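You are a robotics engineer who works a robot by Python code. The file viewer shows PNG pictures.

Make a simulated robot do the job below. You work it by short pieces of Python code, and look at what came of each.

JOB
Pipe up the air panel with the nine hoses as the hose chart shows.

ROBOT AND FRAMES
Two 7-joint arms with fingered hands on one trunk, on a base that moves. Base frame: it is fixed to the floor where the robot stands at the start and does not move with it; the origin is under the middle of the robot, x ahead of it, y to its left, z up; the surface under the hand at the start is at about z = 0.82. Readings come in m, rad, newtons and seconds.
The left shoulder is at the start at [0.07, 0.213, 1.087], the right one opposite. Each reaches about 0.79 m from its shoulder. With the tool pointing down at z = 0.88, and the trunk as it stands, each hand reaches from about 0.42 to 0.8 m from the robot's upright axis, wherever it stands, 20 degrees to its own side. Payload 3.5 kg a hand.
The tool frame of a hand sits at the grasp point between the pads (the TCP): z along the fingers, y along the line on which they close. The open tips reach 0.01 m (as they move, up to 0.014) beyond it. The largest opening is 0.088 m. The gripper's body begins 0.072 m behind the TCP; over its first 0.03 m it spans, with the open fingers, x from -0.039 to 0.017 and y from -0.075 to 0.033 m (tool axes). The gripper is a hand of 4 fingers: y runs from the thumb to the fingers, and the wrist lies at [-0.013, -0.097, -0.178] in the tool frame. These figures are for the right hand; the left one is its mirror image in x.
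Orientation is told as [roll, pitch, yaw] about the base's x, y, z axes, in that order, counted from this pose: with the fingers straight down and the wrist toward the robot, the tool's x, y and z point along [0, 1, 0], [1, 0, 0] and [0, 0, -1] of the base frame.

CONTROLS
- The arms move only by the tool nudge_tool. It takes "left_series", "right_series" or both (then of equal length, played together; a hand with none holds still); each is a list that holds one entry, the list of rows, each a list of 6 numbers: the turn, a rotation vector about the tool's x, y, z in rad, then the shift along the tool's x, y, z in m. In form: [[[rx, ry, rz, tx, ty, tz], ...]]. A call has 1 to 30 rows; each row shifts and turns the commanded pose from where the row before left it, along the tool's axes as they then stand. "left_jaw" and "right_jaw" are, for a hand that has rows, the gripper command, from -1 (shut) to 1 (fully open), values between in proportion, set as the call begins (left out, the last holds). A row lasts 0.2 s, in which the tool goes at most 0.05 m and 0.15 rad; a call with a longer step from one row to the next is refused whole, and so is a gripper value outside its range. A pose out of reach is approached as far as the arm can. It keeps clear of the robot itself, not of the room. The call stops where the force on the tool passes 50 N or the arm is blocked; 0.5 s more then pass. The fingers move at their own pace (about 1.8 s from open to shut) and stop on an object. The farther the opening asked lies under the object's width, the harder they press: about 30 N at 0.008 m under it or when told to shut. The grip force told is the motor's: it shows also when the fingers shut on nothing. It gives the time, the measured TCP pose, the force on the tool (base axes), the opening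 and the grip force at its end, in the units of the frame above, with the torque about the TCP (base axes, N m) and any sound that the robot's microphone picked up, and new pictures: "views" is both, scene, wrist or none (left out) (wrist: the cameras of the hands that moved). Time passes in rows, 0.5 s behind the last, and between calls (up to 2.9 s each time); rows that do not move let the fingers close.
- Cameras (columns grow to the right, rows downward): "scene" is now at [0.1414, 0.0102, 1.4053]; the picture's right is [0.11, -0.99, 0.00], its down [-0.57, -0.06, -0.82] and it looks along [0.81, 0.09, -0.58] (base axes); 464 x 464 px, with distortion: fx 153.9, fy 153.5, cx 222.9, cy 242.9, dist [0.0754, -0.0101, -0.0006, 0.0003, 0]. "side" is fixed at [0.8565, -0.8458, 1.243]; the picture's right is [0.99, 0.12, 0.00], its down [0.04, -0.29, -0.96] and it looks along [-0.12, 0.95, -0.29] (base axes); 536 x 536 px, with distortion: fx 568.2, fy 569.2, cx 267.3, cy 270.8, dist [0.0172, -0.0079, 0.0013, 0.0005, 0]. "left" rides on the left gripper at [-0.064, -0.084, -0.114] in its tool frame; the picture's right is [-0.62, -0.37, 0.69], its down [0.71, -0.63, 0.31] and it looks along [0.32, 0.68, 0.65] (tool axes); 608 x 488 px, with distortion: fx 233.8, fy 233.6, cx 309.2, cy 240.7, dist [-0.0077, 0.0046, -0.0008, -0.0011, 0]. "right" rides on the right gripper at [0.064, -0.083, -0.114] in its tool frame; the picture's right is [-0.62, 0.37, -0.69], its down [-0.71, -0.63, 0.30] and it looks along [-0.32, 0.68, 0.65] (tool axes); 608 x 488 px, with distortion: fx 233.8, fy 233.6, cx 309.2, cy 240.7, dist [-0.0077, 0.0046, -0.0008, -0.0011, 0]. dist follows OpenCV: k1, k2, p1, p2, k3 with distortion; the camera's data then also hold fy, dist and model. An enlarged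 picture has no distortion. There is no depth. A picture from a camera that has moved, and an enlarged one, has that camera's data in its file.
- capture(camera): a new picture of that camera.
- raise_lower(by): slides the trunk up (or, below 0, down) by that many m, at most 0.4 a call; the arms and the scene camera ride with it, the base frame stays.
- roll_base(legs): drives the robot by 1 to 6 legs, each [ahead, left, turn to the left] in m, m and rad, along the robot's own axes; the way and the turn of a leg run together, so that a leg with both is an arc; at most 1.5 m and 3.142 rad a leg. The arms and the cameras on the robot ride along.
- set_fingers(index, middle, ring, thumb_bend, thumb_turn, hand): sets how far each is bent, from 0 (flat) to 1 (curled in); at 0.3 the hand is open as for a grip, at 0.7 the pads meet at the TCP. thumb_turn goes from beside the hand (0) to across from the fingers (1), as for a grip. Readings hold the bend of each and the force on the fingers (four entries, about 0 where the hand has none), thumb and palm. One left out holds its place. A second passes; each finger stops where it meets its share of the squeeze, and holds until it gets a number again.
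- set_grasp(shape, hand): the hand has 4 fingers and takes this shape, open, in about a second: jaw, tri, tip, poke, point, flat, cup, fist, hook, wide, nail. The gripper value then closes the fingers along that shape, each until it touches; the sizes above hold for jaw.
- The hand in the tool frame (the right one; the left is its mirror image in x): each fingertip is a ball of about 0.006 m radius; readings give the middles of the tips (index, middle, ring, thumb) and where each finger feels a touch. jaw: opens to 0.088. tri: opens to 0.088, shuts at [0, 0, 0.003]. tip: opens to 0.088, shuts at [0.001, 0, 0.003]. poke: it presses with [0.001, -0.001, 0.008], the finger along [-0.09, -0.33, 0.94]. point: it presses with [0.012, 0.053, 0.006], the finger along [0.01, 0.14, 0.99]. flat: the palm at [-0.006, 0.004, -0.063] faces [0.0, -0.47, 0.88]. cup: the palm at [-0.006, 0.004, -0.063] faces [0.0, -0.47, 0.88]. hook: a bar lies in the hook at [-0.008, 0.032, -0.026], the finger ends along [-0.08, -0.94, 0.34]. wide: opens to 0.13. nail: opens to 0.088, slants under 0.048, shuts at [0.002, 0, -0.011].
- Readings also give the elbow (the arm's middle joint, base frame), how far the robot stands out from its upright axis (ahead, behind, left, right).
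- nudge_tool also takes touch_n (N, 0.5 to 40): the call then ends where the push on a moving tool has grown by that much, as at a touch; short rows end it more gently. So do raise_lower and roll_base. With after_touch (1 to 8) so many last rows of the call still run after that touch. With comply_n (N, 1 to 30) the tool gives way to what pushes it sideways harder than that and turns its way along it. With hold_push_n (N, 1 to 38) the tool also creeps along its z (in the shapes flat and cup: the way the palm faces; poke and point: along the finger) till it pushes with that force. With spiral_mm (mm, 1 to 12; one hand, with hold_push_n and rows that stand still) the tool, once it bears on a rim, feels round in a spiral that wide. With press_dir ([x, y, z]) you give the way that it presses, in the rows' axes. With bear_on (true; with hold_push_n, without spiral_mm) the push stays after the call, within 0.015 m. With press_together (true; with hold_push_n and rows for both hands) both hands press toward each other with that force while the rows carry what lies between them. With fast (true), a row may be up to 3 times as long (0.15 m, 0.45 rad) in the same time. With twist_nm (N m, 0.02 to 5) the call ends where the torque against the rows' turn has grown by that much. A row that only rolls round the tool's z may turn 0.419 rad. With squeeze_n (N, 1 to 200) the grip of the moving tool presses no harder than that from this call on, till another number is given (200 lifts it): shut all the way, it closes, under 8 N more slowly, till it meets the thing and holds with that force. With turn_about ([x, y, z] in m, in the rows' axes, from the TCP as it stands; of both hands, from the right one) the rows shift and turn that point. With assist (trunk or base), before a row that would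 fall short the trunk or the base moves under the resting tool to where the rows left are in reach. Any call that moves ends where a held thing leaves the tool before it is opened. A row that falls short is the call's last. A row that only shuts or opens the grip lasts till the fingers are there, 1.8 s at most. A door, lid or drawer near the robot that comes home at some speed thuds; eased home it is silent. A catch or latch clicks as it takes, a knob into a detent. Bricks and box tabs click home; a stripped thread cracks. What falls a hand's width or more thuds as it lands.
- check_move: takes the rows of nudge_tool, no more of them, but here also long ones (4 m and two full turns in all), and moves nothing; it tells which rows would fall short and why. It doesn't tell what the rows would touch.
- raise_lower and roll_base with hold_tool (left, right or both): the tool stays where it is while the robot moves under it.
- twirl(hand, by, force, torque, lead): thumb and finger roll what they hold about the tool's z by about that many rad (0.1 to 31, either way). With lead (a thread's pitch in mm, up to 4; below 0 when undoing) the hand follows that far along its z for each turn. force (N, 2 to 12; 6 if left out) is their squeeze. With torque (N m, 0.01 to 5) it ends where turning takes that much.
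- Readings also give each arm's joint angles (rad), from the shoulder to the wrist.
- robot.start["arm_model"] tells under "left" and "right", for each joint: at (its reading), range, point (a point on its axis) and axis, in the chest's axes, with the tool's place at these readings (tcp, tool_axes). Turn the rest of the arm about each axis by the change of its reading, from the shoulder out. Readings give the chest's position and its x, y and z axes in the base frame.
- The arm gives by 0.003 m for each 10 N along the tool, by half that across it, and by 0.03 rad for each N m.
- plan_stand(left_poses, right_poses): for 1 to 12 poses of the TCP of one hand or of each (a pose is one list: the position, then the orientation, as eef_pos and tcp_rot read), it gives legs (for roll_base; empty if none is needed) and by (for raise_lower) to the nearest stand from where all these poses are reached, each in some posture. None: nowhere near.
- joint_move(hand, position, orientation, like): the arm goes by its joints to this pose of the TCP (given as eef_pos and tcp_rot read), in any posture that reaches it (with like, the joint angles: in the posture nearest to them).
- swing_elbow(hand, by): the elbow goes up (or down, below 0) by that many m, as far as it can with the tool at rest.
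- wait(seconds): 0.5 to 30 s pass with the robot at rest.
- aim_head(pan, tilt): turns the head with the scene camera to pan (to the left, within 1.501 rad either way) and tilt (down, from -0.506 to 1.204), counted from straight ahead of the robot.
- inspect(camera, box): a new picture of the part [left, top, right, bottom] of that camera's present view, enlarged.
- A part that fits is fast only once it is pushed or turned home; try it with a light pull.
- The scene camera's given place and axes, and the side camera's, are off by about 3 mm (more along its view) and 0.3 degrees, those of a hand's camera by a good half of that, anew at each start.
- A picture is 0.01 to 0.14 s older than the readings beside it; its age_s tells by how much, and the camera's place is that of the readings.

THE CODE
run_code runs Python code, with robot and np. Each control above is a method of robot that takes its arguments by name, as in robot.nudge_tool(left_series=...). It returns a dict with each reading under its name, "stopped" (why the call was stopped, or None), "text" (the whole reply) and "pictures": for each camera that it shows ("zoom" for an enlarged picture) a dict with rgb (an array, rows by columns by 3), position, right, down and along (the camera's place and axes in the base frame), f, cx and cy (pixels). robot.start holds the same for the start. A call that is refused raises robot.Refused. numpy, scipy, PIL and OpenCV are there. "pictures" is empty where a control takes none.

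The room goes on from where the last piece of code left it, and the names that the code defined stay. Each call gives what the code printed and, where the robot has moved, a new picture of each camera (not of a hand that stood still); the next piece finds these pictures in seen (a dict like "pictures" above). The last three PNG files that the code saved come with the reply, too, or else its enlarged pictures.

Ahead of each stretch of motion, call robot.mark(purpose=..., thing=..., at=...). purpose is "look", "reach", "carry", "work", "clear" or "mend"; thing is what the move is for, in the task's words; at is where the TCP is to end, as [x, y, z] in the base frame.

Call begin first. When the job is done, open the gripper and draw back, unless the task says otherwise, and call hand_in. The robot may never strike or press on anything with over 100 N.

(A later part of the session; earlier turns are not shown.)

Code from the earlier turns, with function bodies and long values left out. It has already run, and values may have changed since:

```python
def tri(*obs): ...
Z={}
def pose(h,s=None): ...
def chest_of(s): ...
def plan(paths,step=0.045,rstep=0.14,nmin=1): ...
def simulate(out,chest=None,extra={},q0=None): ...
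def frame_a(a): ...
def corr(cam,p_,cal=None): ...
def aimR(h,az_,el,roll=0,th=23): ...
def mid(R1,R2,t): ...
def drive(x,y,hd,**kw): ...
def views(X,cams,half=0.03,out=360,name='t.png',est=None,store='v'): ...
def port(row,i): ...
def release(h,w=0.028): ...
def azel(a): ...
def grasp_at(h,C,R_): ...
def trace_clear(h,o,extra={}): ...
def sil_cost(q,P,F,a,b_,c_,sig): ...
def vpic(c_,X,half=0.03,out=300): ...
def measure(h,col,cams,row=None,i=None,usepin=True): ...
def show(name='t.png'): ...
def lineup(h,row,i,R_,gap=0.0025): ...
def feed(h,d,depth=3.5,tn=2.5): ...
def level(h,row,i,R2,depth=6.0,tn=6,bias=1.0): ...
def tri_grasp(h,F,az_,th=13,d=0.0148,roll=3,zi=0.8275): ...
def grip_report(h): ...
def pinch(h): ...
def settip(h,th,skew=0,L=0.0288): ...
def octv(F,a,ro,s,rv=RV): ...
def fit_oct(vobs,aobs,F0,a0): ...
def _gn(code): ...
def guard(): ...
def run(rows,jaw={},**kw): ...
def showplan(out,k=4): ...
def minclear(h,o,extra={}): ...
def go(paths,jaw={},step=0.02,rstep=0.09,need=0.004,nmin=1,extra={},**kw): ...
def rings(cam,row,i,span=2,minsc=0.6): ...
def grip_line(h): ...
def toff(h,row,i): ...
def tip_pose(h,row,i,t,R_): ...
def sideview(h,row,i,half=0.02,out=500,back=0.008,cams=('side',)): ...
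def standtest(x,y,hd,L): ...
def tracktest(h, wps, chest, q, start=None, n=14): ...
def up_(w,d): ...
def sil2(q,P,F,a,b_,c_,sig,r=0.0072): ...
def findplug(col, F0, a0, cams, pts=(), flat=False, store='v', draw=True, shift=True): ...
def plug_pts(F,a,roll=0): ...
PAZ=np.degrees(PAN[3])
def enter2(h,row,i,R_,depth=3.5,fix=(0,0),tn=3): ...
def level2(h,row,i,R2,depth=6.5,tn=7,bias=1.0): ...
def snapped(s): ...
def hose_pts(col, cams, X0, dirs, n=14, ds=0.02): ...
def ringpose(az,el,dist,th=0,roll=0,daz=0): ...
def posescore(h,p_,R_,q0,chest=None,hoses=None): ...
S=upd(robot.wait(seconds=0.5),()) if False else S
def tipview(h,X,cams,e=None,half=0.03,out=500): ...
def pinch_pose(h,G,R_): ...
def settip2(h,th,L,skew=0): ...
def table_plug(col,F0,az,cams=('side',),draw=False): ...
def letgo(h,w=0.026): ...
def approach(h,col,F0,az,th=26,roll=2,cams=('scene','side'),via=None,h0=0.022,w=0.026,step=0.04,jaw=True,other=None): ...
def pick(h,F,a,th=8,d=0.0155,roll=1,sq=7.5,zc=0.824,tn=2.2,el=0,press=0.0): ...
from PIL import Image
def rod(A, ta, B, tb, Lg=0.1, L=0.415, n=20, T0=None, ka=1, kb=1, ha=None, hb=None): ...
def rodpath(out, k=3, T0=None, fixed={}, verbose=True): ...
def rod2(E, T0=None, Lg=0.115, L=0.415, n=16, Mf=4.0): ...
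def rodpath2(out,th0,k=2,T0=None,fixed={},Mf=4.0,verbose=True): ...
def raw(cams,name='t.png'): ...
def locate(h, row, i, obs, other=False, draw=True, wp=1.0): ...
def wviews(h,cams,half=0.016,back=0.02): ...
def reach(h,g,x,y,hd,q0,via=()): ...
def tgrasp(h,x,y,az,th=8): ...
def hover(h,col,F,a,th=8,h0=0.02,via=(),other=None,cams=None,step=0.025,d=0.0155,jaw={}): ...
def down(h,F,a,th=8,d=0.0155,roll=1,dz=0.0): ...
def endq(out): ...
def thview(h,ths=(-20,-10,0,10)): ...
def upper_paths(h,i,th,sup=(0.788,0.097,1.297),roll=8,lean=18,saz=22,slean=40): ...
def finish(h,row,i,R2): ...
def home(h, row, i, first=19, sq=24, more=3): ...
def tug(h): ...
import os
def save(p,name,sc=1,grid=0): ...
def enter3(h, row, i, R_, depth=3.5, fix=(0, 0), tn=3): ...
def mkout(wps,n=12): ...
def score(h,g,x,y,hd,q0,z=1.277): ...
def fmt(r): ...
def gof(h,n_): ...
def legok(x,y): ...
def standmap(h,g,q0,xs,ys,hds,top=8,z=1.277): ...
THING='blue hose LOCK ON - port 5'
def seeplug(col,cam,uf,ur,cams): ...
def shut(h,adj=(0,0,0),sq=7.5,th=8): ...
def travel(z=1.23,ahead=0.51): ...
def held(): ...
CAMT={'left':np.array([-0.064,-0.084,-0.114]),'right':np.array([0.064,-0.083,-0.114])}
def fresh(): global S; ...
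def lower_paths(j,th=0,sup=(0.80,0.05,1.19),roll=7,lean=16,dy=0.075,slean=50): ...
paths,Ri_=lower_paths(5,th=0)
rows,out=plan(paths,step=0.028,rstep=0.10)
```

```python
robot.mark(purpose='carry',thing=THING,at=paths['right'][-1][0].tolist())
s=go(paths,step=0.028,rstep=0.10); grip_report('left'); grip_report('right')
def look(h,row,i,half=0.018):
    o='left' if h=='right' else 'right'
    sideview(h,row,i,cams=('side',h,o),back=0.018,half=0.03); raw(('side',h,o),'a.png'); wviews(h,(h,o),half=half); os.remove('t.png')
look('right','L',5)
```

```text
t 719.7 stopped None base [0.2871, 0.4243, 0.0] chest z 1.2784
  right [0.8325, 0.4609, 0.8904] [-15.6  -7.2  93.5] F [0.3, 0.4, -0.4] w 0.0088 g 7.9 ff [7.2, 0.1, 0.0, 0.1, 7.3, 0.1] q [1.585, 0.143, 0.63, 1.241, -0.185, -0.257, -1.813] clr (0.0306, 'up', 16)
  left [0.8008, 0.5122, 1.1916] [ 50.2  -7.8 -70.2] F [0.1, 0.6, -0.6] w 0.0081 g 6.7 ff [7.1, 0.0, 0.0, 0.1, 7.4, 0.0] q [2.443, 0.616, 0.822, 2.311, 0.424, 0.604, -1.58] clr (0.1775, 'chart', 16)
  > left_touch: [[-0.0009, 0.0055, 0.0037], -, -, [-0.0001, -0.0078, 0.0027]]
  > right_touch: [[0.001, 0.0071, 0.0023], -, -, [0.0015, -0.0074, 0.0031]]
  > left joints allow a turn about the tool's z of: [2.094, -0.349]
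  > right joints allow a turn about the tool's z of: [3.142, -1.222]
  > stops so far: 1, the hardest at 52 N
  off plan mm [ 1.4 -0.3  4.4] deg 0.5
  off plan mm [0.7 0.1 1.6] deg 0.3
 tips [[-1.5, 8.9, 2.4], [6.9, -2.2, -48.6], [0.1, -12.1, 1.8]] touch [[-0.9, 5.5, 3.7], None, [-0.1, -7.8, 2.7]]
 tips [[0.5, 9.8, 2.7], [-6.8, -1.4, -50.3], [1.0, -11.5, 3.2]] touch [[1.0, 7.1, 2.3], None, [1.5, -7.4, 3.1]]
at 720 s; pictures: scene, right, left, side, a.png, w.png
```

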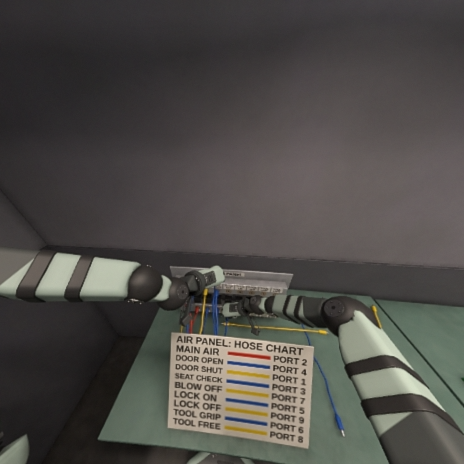

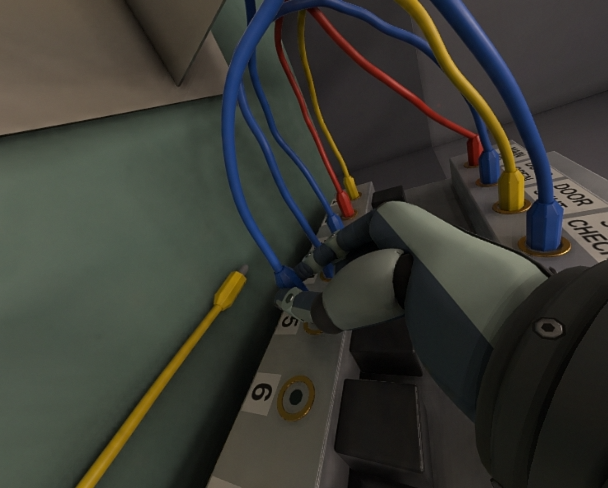

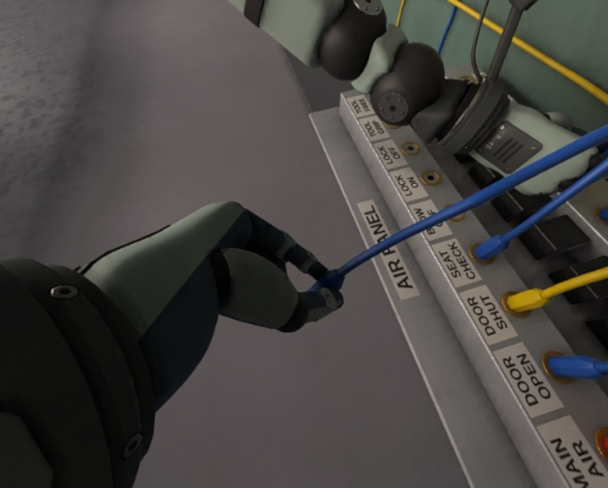

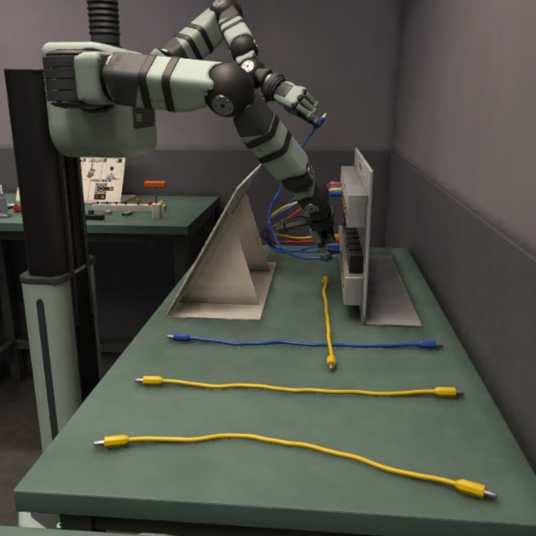

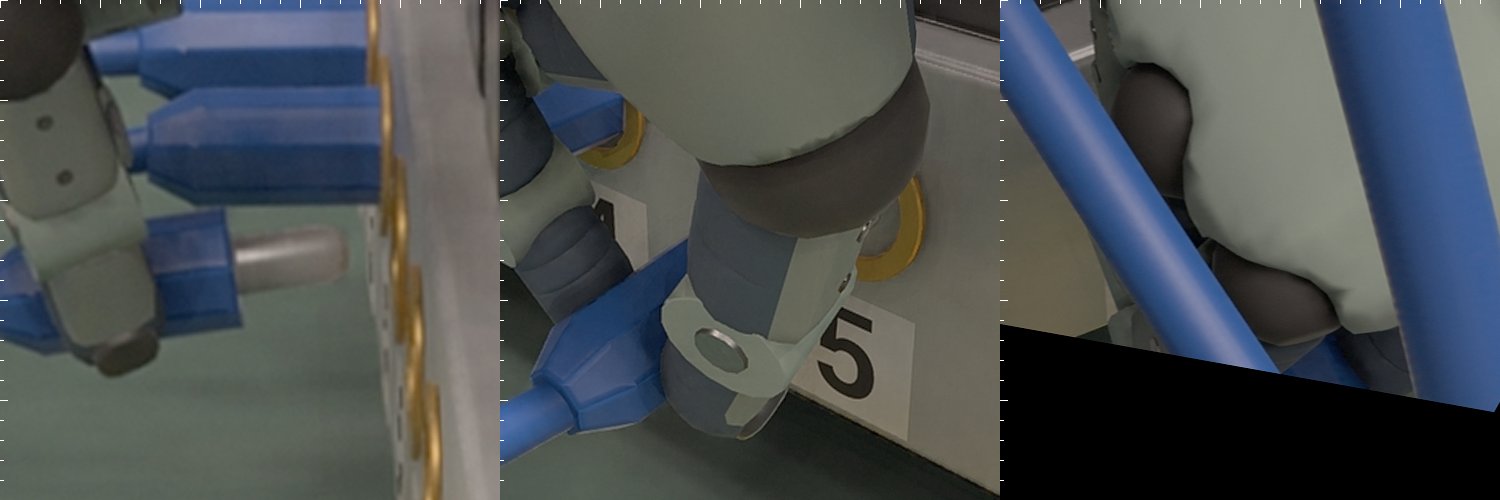

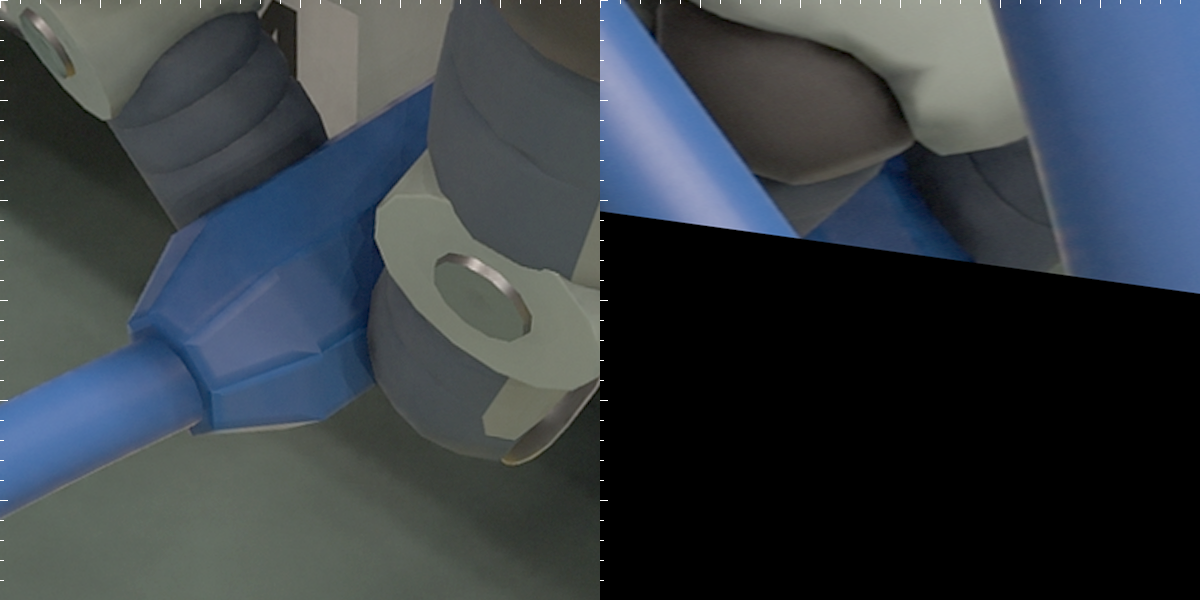

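```python
locate('right','L',5,[('side',(349,252),0.014),('side',(234,267),0),('side',((146,219),(225,209)),'dir'),('w_right',(168,378),-0.0298),('w_right',((172,235),(433,78)),'dir'),('w_right',((324,419),(372,386)),'dir')],other=True)
```

```text
rings right U4(-2.0,-0.2|0.62) L6(-0.8,0.4|0.82)
 rings left U4(0.8,1.2|0.68) U6(0.8,0.6|0.83) U7(1.0,0.6|0.82)
right F_tool [-14.4  -0.5   5. ] tip_tool [-28.2  -0.6   7.1] theta 8.3  skew -0.5
  chi 1.1 hand offset [-0.2  0.7 -0.2] grip centre behind front 15.5 tip sd [0.3 1.4 0.6]
tip to port (in, left, up) mm [-6.   0.8 -0.6] plug yaw 0.4 pitch 7.2
at 720 s; pictures: t.png
```

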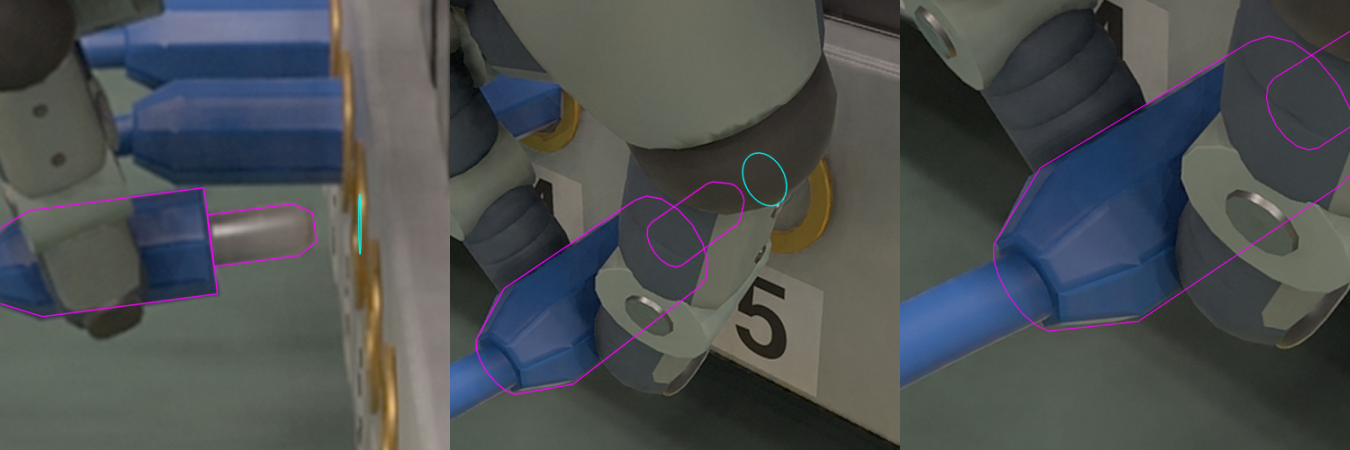

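```python
Ri_=aimR('right',PAZ+2,0,7,18)
enter3('right','L',5,Ri_)
sideview('right','L',5,cams=('side',),back=0.012,half=0.025)
```

```text
tip to port (in, left, up) mm [-6.   0.8 -0.6] plug yaw 0.4 pitch 7.2
t 721.7 stopped None base [0.2871, 0.4243, 0.0] chest z 1.2784
  right [0.8421, 0.4614, 0.8896] [-18.1  -6.9  93.7] F [-1.1, -0.5, -0.4] w 0.0096 g 7.5 ff [7.6, 0.0, 0.0, 0.1, 7.5, 0.0] q [1.576, 0.136, 0.621, 1.218, -0.197, -0.239, -1.834] clr (0.0284, 'up', 16)
  > left_touch: [[-0.0008, 0.0068, 0.0028], -, -, [-0.0011, -0.0074, 0.0026]]
  > right_touch: [[0.0006, 0.0069, 0.0035], -, -, [0.0007, -0.0069, 0.0017]]
  > right joints allow a turn about the tool's z of: [3.316, -1.222]
  > stops so far: 1, the hardest at 52 N
tip to port (in, left, up) mm [3.5 0.3 0.1] plug yaw 0.3 pitch 9.7
 tips [[0.5, 9.8, 2.7], [-6.8, -1.4, -50.3], [0.9, -10.3, 2.4]] touch [[0.6, 6.9, 3.5], None, [0.7, -6.9, 1.7]]
at 722 s; pictures: scene, right, side, t.png
```

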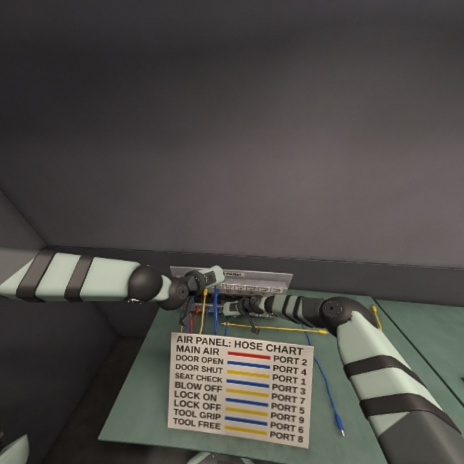

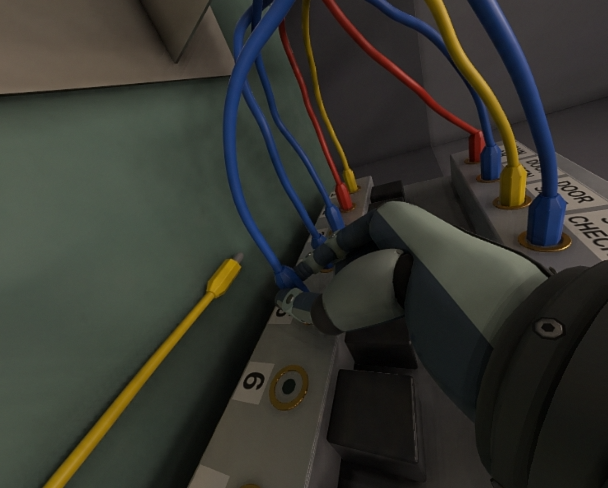

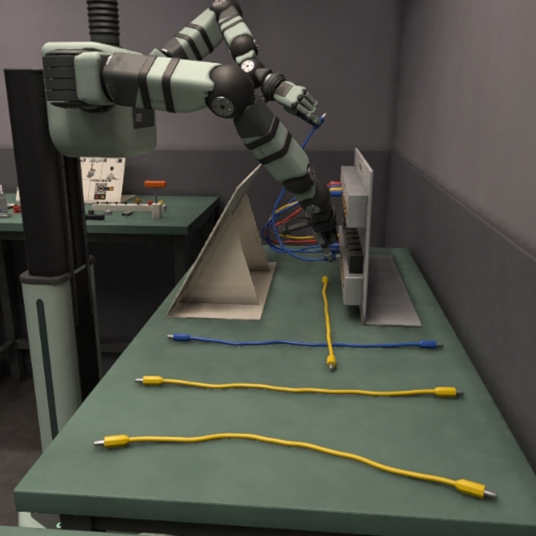

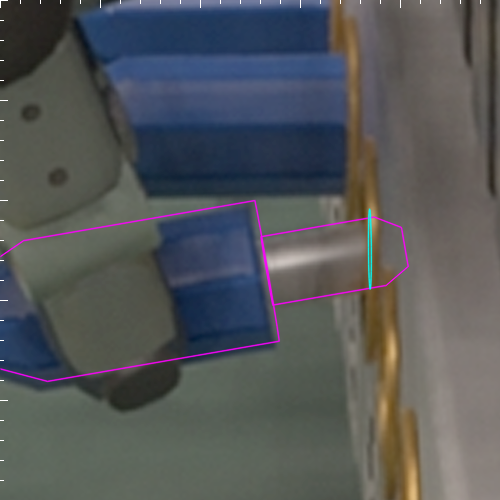

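```python
finish('right','L',5,aimR('right',PAZ+3,0,7,27))
```

```text
t 722.9 stopped None base [0.2871, 0.4243, 0.0] chest z 1.2792
  right [0.8433, 0.4606, 0.8919] [-27.   -7.   95.1] F [-3.7, 0.1, -2.2] w 0.01 g 8.1 ff [7.6, 0.0, 0.0, 0.0, 7.7, 0.1] q [1.592, 0.157, 0.59, 1.323, -0.272, -0.061, -1.953] clr (0.0344, 'chart', 12)
  > left_touch: [[-0.0009, 0.0058, 0.0031], -, -, [-0.0014, -0.0079, 0.0027]]
  > right_touch: [[0.0013, 0.0068, 0.0031], -, -, [0.0021, -0.0062, 0.0016]]
  > right joints allow a turn about the tool's z of: [3.316, -1.571]
  > stops so far: 1, the hardest at 52 N
tip to port (in, left, up) mm [ 5.5 -0.7 -2.4] plug yaw -0.0 pitch -0.0
t 726.1 stopped None base [0.287, 0.4243, 0.0] chest z 1.2778
  right [0.8506, 0.4608, 0.8937] [-26.5  -7.3  95.5] F [-17.9, -1.2, 3.0] w 0.0078 g 24.1 ff [25.8, 0.0, 0.0, 0.0, 25.5, 0.1] q [1.567, 0.14, 0.592, 1.232, -0.278, -0.136, -1.932] clr (0.0355, 'chart', 12)
  > left_touch: [[-0.0014, 0.0058, 0.0025], -, -, [0.0001, -0.0085, 0.0028]]
  > right_touch: [[0.0024, 0.0074, 0.0029], -, -, [0.0035, -0.0059, 0.0016]]
  > right joints allow a turn about the tool's z of: [3.142, -1.571]
  > stops so far: 1, the hardest at 52 N
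t 727.2 stopped None base [0.2871, 0.4243, 0.0] chest z 1.2797
  right [0.8575, 0.4595, 0.8951] [-26.6  -7.3  95.7] F [-15.3, 0.6, 2.8] w 0.0085 g 23.4 ff [26.1, 0.1, 0.0, 0.1, 24.6, 0.0] q [1.566, 0.138, 0.592, 1.213, -0.281, -0.15, -1.929] clr (0.0329, 'up', 16)
  > left_touch: [[-0.0007, 0.0057, 0.0031], -, -, [-0.0008, -0.0079, 0.0038]]
  > right_touch: [[0.0025, 0.0083, 0.0034], -, -, [0.0051, -0.0068, 0.002]]
  > right joints allow a turn about the tool's z of: [3.142, -1.571]
  > heard: snap
  > stops so far: 1, the hardest at 52 N
 tips [[0.7, 10.6, 3.6], [-6.8, -2.5, -49.2], [5.4, -8.2, 2.2]] touch [[2.5, 8.3, 3.4], None, [5.1, -6.8, 2.0]]
SNAP
at 727 s; pictures: scene, right, side, t.png
```

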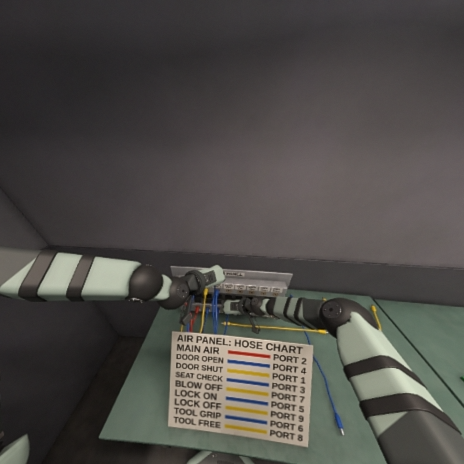

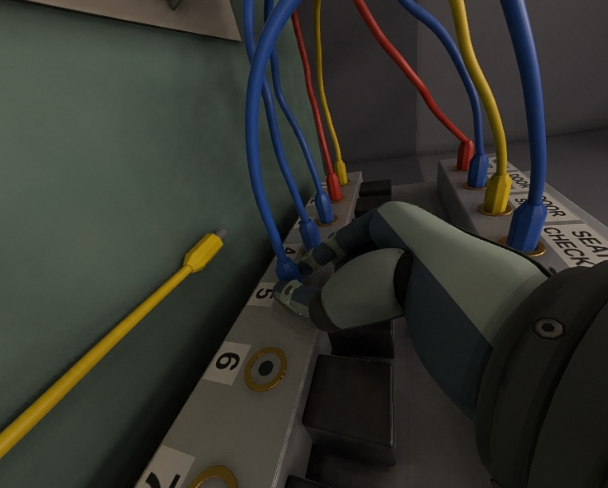

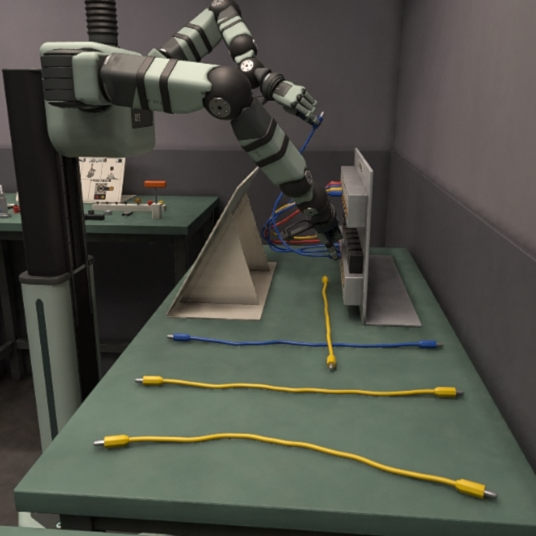

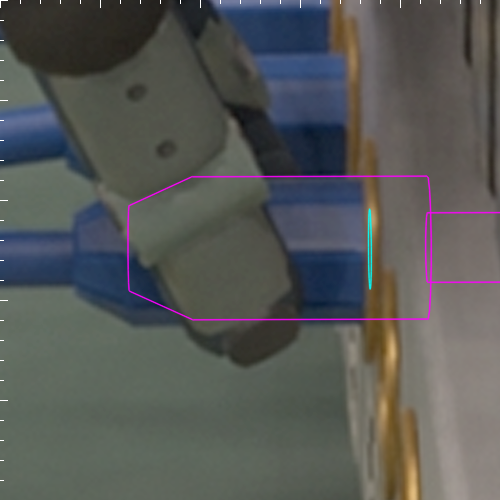

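```python
tug('right')
robot.mark(purpose='clear',thing=THING,at=[0.82,0.26,1.17])
release('right',0.028)
def second_upper(j,k,th=-3,wr=None,lean=17,roll=6):
    pr_,Rr_=pose('right'); pl_,Rl_=pose('left'); P=port('L',j); y=P[1]; dx=P[0]-0.8673
    settip2('left',th,0.031); R_=aimR('left',PAZ-3,0,roll,lean); g=tip_pose('left','U',k,(-9,0,0),R_); yu=port('U',k)[1]
    wr=wr or (np.array([0.815+dx,min(y-0.2,yu-0.15),1.17]),aimR('right',-55,0,4,15))
    return {'right':[(pr_+[-0.013,-0.003,0.022],Rr_),(np.array([0.826+dx,y-0.06,0.95]),aimR('right',-2,0,7,20)),(np.array([0.823+dx,y-0.115,1.04]),aimR('right',-10,0,7,19)),(np.array([0.822+dx,y-0.16,1.11]),aimR('right',-30,0,6,17)),wr],
            'left':[(pl_*0.7+g[0]*0.3+[0,0.012,0.005],mid(Rl_,R_,0.3)),(np.array([g[0][0]-0.008,yu+0.008,1.06]),mid(Rl_,R_,0.85)),g]},R_
paths,Ri_=second_upper(5,6)
rows,out=plan(paths,step=0.028,rstep=0.10); simulate(out); trace_clear('right',out['right']); trace_clear('left',out['left'])
res,Tl,th_e=rodpath2({'left':out['left']},(-5,0),k=3,Mf=7,fixed={'right':('L',5)})
```

```text
t 730.5 stopped None base [0.2873, 0.4243, 0.0] chest z 1.2785
  right [0.852, 0.4599, 0.8944] [-27.4  -7.2  94.9] F [5.5, 1.5, -1.7] w 0.0085 g 14.9 ff [15.0, 0.0, 0.1, 0.0, 13.8, 0.0] q [1.592, 0.152, 0.581, 1.293, -0.283, -0.075, -1.943] clr (0.0374, 'chart', 12)
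  > left_touch: [[-0.0017, 0.0062, 0.0028], -, -, [-0.001, -0.0086, 0.003]]
  > right_touch: [[0.0007, 0.0081, 0.003], -, -, [0.0017, -0.0061, 0.0026]]
  > right joints allow a turn about the tool's z of: [3.316, -1.571]
  > stops so far: 1, the hardest at 52 N
pull N 5.5
t 733.9 stopped None base [0.2871, 0.4243, 0.0] chest z 1.2782
  right [0.8531, 0.4573, 0.8985] [-27.4  -7.2  94.9] F [0.1, 0.5, -0.2] w 0.0273 g 0.1 ff [0.1, 0.0, 0.0, 0.0, 0.1, 0.1] q [1.604, 0.154, 0.581, 1.3, -0.281, -0.08, -1.937] clr (0.0406, 'chart', 12)
  > left_mean force: [-0.2, -0.05, -0.19]
  > left_touch: [[-0.0007, 0.0058, 0.0036], -, -, [-0.0012, -0.0078, 0.0025]]
  > right_mean force: [0.08, 0.64, -0.06]
  > right joints allow a turn about the tool's z of: [3.316, -1.745]
  > stops so far: 1, the hardest at 52 N
 sim right n 21 err 0.0002 clear (0.0084, 'sol', 25) limit margin 0.34 q [ 2.62  0.53  0.53  2.05  0.47  0.05 -0.87]
 sim left n 21 err 0.0002 clear (0.0178, 'up', 25) limit margin 0.22 q [ 1.88  0.33  0.84  1.56  0.12 -0.24 -1.8 ]
 arm-arm 0.044
right 8so25 13so25 22so25 29up23 31up23 27up25 25up25 25up25 23ch19 26up25 32up25 41up29 50up29 60up29 62pl29 65pl29 70pl29 76pl29 82pl29 88pl29 92pl29 94pl29
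left 102ch19 100ch19 98ch19 94ch19 90ch19 86ch19 83ch19 79ch19 75ch19 72ch19 69ch19 66ch19 64ch19 61ch19 59ch19 55up25 46up25 37up25 29up25 22up25 19up25 18up25
0 l (30.9, 54.4) th -5 ky -3 kp 1| mid [0.7   0.475 1.003] xmin 0.700 zmin 0.891 clear 0.030 low
3 l (26.5, 51.1) th -5 ky -3 kp 1| mid [0.693 0.473 0.993] xmin 0.693 zmin 0.891 clear 0.030 low
6 l (20.8, 45.9) th -5 ky -3 kp 2| mid [0.684 0.466 0.978] xmin 0.684 zmin 0.888 clear 0.030 low
9 l (15.8, 40.7) th -5 ky -2 kp 2| mid [0.676 0.455 0.964] xmin 0.676 zmin 0.884 clear 0.030 low
12 l (11.3, 35.3) th -5 ky -0 kp 2| mid [0.671 0.437 0.948] xmin 0.671 zmin 0.880 clear 0.030 low
15 l (7.3, 30.0) th -5 ky 1 kp 1| mid [0.669 0.421 0.931] xmin 0.669 zmin 0.872 clear 0.030 low
18 l (3.5, 24.8) th -5 ky 3 kp 0| mid [0.668 0.412 0.911] xmin 0.668 zmin 0.864 clear 0.030 low
21 l (1.1, 21.5) th -5 ky 4 kp -0| mid [0.669 0.409 0.894] xmin 0.669 zmin 0.855 clear 0.030 low
at 734 s; pictures: scene, right, side
```

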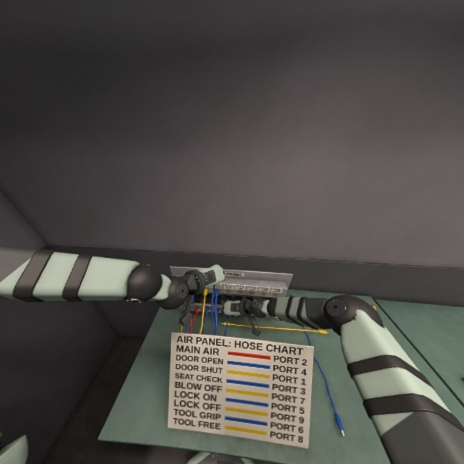

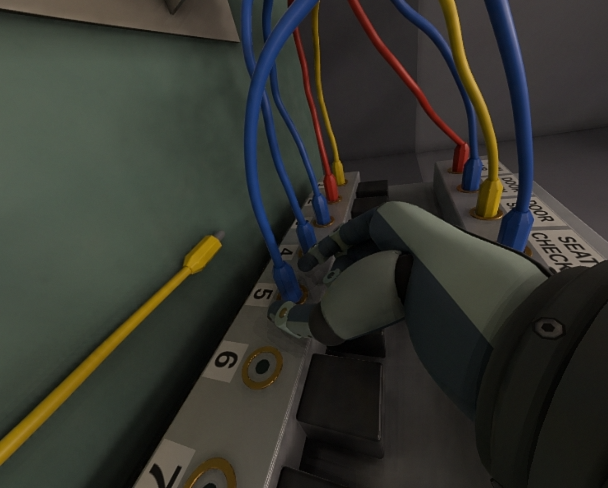

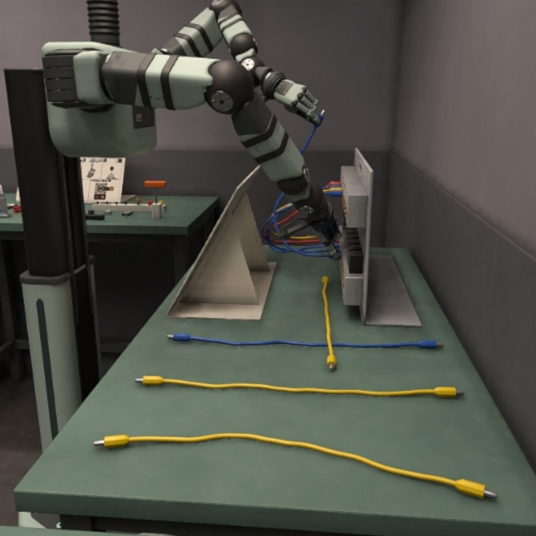

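```python
paths['left'][-1]=up_(paths['left'][-1],0.002)
robot.mark(purpose='carry',thing=THING,at=paths['left'][-1][0].tolist())
s=go(paths,step=0.028,rstep=0.10); grip_report('left')
look('left','U',6)
```

```text
t 739.5 stopped None base [0.2871, 0.4243, 0.0] chest z 1.2787
  right [0.8129, 0.2653, 1.1664] [-15.   -4.   35.1] F [0.7, 0.0, -0.1] w 0.0273 g 0.2 ff [0.0, 0.0, 0.0, 0.1, 0.1, 0.0] q [2.625, 0.525, 0.532, 2.077, 0.469, 0.073, -0.857] clr (0.2115, 'chart', 16)
  left [0.8287, 0.41, 1.0223] [ 17.   -5.8 -91.2] F [0.2, 0.5, -0.3] w 0.0085 g 7.6 ff [6.9, 0.0, 0.1, 0.0, 7.4, 0.0] q [1.89, 0.328, 0.833, 1.576, 0.11, -0.227, -1.796] clr (0.0889, 'plate', 16)
  > left_touch: [[-0.0013, 0.0057, 0.0043], -, -, [-0.0006, -0.0081, 0.0036]]
  > left joints allow a turn about the tool's z of: [1.745, -2.443]
  > right joints allow a turn about the tool's z of: [2.094, -2.793]
  > stops so far: 1, the hardest at 52 N
  off plan mm [-2.2  3.2 -3.6] deg 0.1
  off plan mm [-2.1 -0.5 -3.3] deg 0.2
 tips [[-1.5, 8.9, 2.4], [6.9, -2.2, -48.6], [-0.6, -11.9, 2.3]] touch [[-1.3, 5.7, 4.3], None, [-0.6, -8.1, 3.6]]
at 742 s; pictures: scene, right, left, side, a.png, w.png
```

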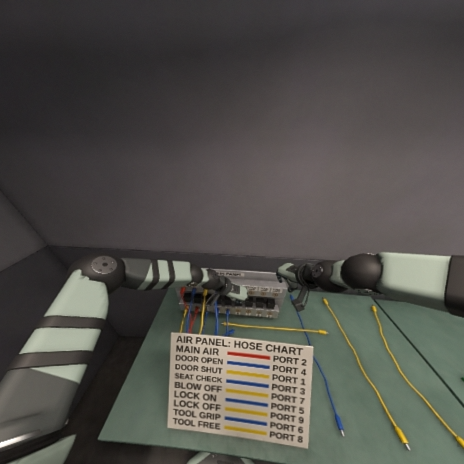

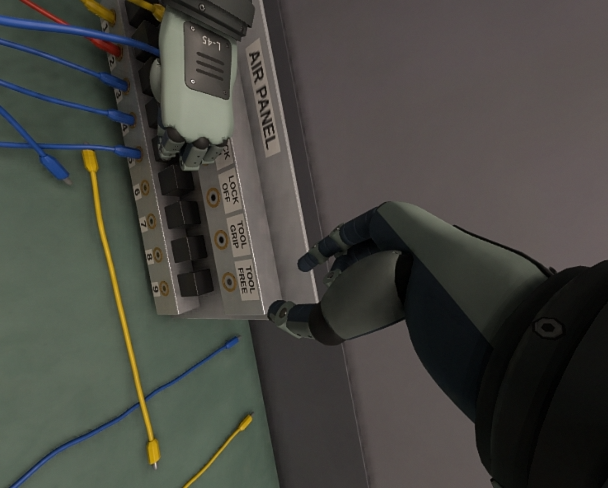

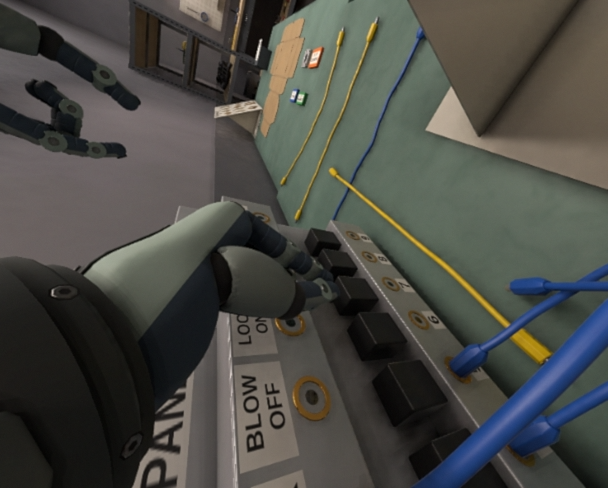

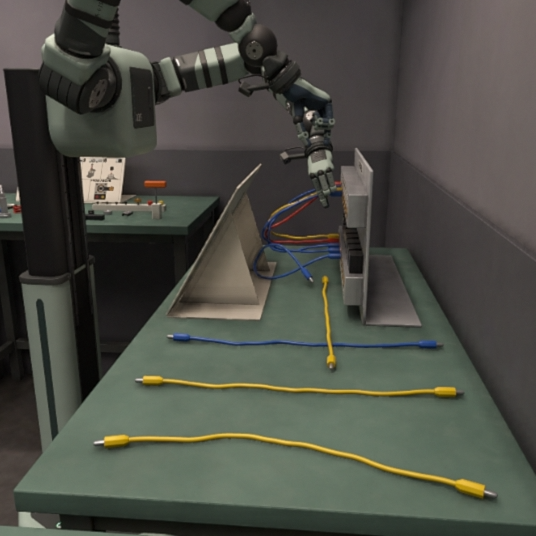

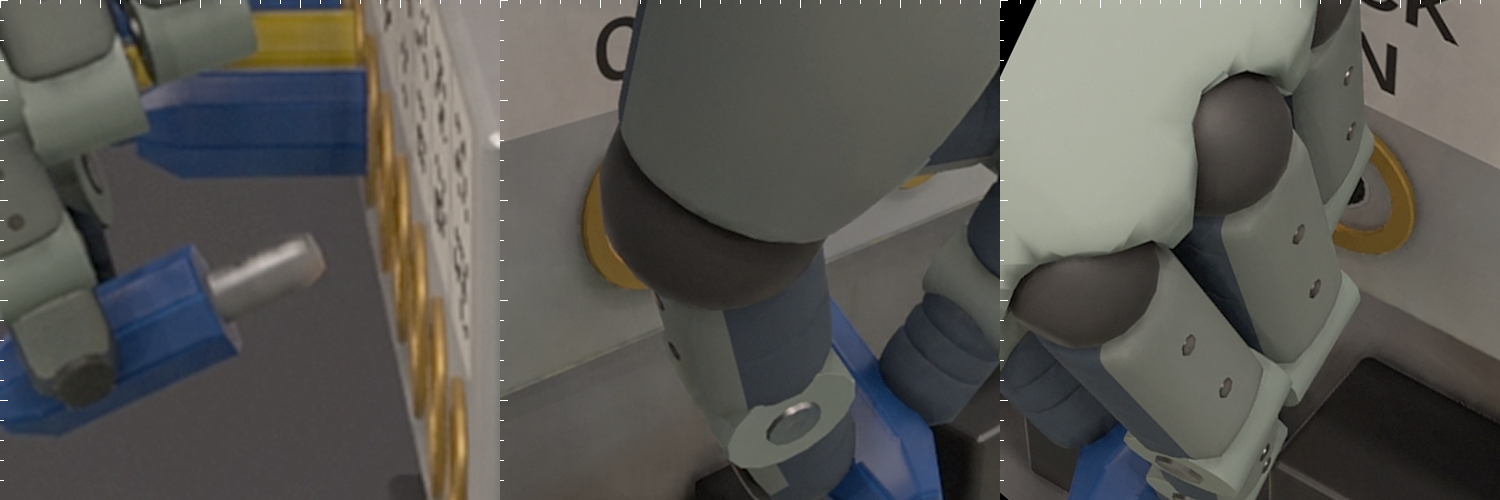

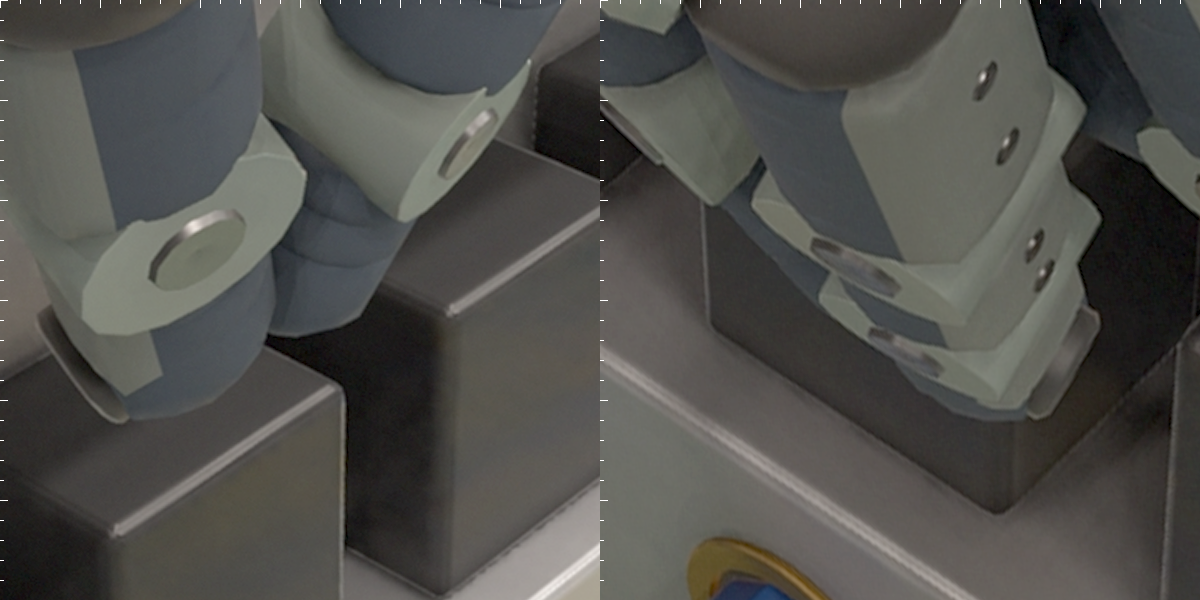

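```python
qr_=corr('right',seen['right']); qs=corr('side',seen['side']); ql_=corr('left',seen['left'])
Pf=tri((qr_,(65,177)),(qs,(309,277)),(ql_,(514,287))); Pr=tri((qr_,(43,156)),(qs,(301,267)),(ql_,(547,286))); print(Pf,Pr)
X_=(Pf[0]+Pr[0])/2
views(X_,['side','right','left'],half=0.03,out=500,name='a.png')
a_=(Pf[0]-Pr[0])/np.linalg.norm(Pf[0]-Pr[0]); F,a=findplug('b',X_+a_*0.015,a_,['right','side','left'])
z_=robot.inspect(camera='side',box=[235,170,375,310])['pictures']['zoom']; Image.fromarray(z_['rgb']).resize((900,900)).save('b.png')
```

```text
(array([0.7974, 0.4289, 0.8461]), [0.0017, 0.0022, 0.0021]) (array([0.7772, 0.4463, 0.864 ]), [0.0027, 0.0026, 0.0031])
 plug F [0.7962 0.4282 0.8448] az,el (-49.1, -27.3) cam shifts [ 0.3 -0.5 -1.9  1.9] cost 140
at 742 s; pictures: a.png, t.png, b.png
```

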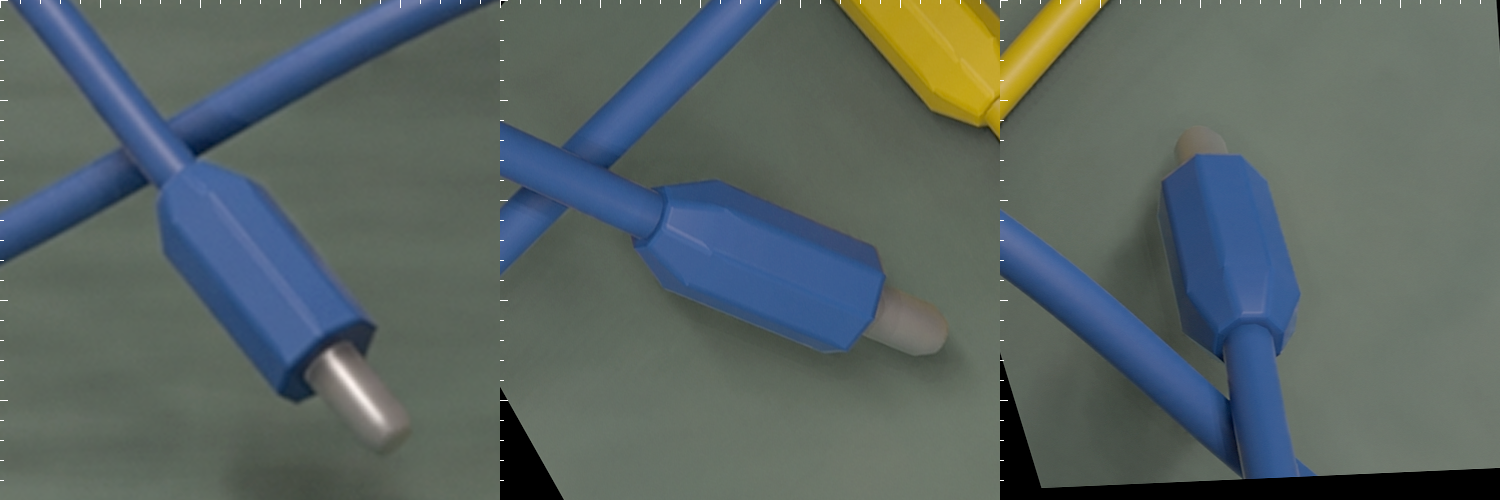

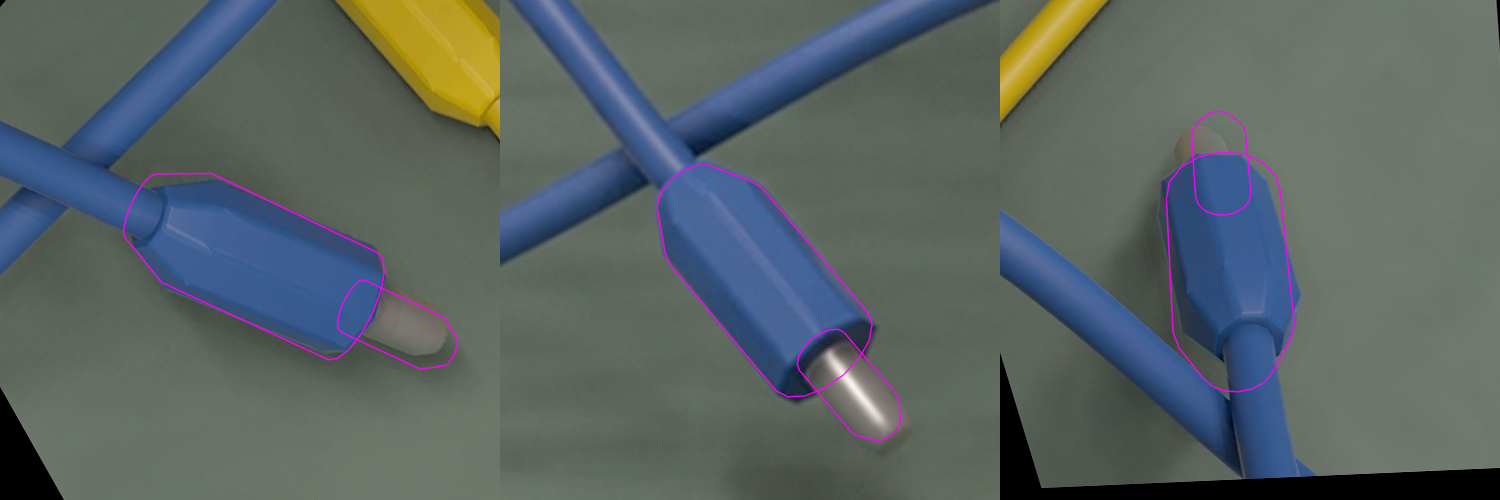

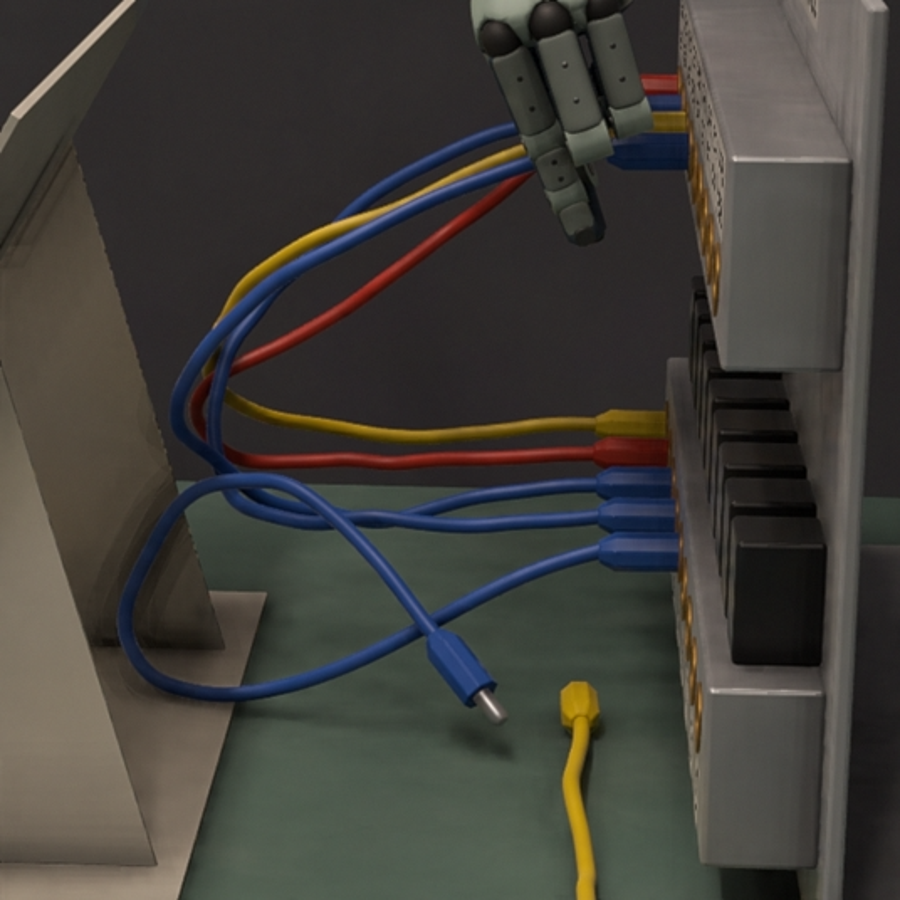

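```python
vs,vr,vl=Z['v_side'],Z['v_right'],Z['v_left']
aobs=[(vs,(398,438),0.014),(vs,(178,176),-0.0298),(vs,(328,360),0),(vr,(441,338),0.014),(vr,(150,214),-0.0298),(vl,(251,333),-0.0298)]
vobs=[(vs,u,0.0) for u in ((375,325),(302,401),(281,392),(287,370),(318,337),(353,320))]+[(vs,u,-0.0235) for u in ((265,187),(165,255))]+[(vr,u,-0.0235) for u in ((218,181),(212,252),(165,288))]+[(vr,u,0.0) for u in ((385,275),(349,349),(322,349))]
Fd,ad,ro=fit_oct([(q,np.array(u),s_) for q,u,s_ in vobs],[(q,np.array(u),s_) for q,u,s_ in aobs[:5]],F,a); print(Fd.round(4),azel(ad),ro)
a0_,b0_,c0_=frame_a(ad); print(b0_.round(2),c0_.round(2))
HP=hose_pts('b',['side','right','left'],Fd-ad*0.031,-ad,n=9)
Cd=Fd-ad*0.0145; q0_=np.array(S['right_joint angles']); print()
for roll_ in (-35,-25,-15,-5):
    for th_ in (15,25,35,45):
        R_=aimR('right',*azel(ad),roll_,th_); g_=grasp_at('right',Cd,R_)
        print(roll_,th_,end=' '); tracktest('right',[(np.array([0.81,0.39,1.08]),mid(pose('right')[1],R_,0.9)),(g_[0]-R_[:,2]*0.05,R_),g_],chest_of(S),q0_,n=8)
```

```text
rms 0.30 rv 7.15
[0.797  0.4296 0.8439] (-41.6, -34.3) -16.884629110340676
[ 0.66  0.75 -0.  ] [ 0.42 -0.37  0.83]
1 [0.78  0.449 0.881] 3 | 2 [0.786 0.445 0.9  ] 2 | 3 [0.774 0.436 0.914] 3 | 4 [0.772 0.416 0.914] 2 | 5 [0.771 0.404 0.93 ] 2 | 6 [0.766 0.397 0.948] 1 | 7 [0.762 0.39  0.966] 1 | 8 [0.757 0.383 0.984] 1 | 9 [0.75  0.38  1.003] 1 | 
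-35 15    right [15pl23 e0 m0.41] [-40up17 e14 m0.11] [-46up16 e12 m0.11] [ 1.28 -0.27  0.27  0.3  -0.01 -1.17 -0.75]
-35 25    right [21up29 e0 m0.40] [-21up16 e0 m0.09] [-26up16 e0 m0.10] [ 1.48 -0.26  0.45  0.7   0.33 -0.83 -1.08]
-35 35    right [25up29 e0 m0.39] [-1up23 e0 m0.10] [7up17 e0 m0.11] [ 1.58 -0.26  0.47  0.92  0.36 -0.59 -1.13]
-35 45    right [30up29 e0 m0.37] [12up23 e0 m0.08] [26lo23 e0 m0.08] [ 1.65 -0.29  0.47  1.09  0.4  -0.37 -1.16]
-25 15    right [18pl23 e0 m0.41] [-32up16 e0 m0.28] [-33up16 e0 m0.29] [ 1.48 -0.09  0.58  0.81  0.22 -0.75 -0.99]
-25 25    right [23up29 e0 m0.40] [-10up23 e0 m0.28] [-1up17 e0 m0.28] [ 1.57 -0.1   0.56  1.    0.26 -0.53 -1.03]
-25 35    right [27up29 e0 m0.40] [3up23 e0 m0.25] [16so23 e0 m0.25] [ 1.64 -0.14  0.54  1.15  0.3  -0.32 -1.06]
-25 45    right [31up29 e0 m0.39] [16up23 e0 m0.20] [28lo23 e0 m0.20] [ 1.69 -0.19  0.52  1.27  0.34 -0.13 -1.08]
-15 15    right [22up29 e0 m0.40] [-15up23 e0 m0.47] [-7so23 e0 m0.46] [ 1.52  0.05  0.64  1.06  0.12 -0.49 -0.97]
-15 25    right [26up29 e0 m0.40] [-4up23 e0 m0.43] [7so23 e0 m0.42] [ 1.6   0.02  0.61  1.21  0.17 -0.28 -1.  ]
-15 35    right [30up29 e0 m0.40] [8up23 e0 m0.37] [21lo23 e0 m0.37] [ 1.66 -0.04  0.57  1.33  0.22 -0.08 -1.02]
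-15 45    right [33up29 e0 m0.39] [7ch19 e0 m0.29] [25ch14 e0 m0.29] [ 1.7  -0.11  0.54  1.41  0.27  0.11 -1.01]
-5 15    right [27up29 e0 m0.40] [-7up23 e0 m0.61] [3so23 e0 m0.57] [ 1.53  0.17  0.66  1.24  0.   -0.26 -0.97]
-5 25    right [31up29 e0 m0.40] [3up23 e0 m0.56] [18so23 e0 m0.52] [ 1.6   0.12  0.62  1.36  0.06 -0.05 -1.  ]
-5 35    right [34up29 e0 m0.40] [10ch19 e0 m0.48] [22ch14 e0 m0.45] [ 1.65  0.05  0.58  1.46  0.12  0.15 -1.  ]
-5 45    right [37up29 e0 m0.39] [-7ch19 e0 m0.37] [6ch14 e0 m0.36] [ 1.69 -0.04  0.55  1.52  0.2   0.33 -0.97]
at 742 s; pictures: none, as the robot has not moved
```

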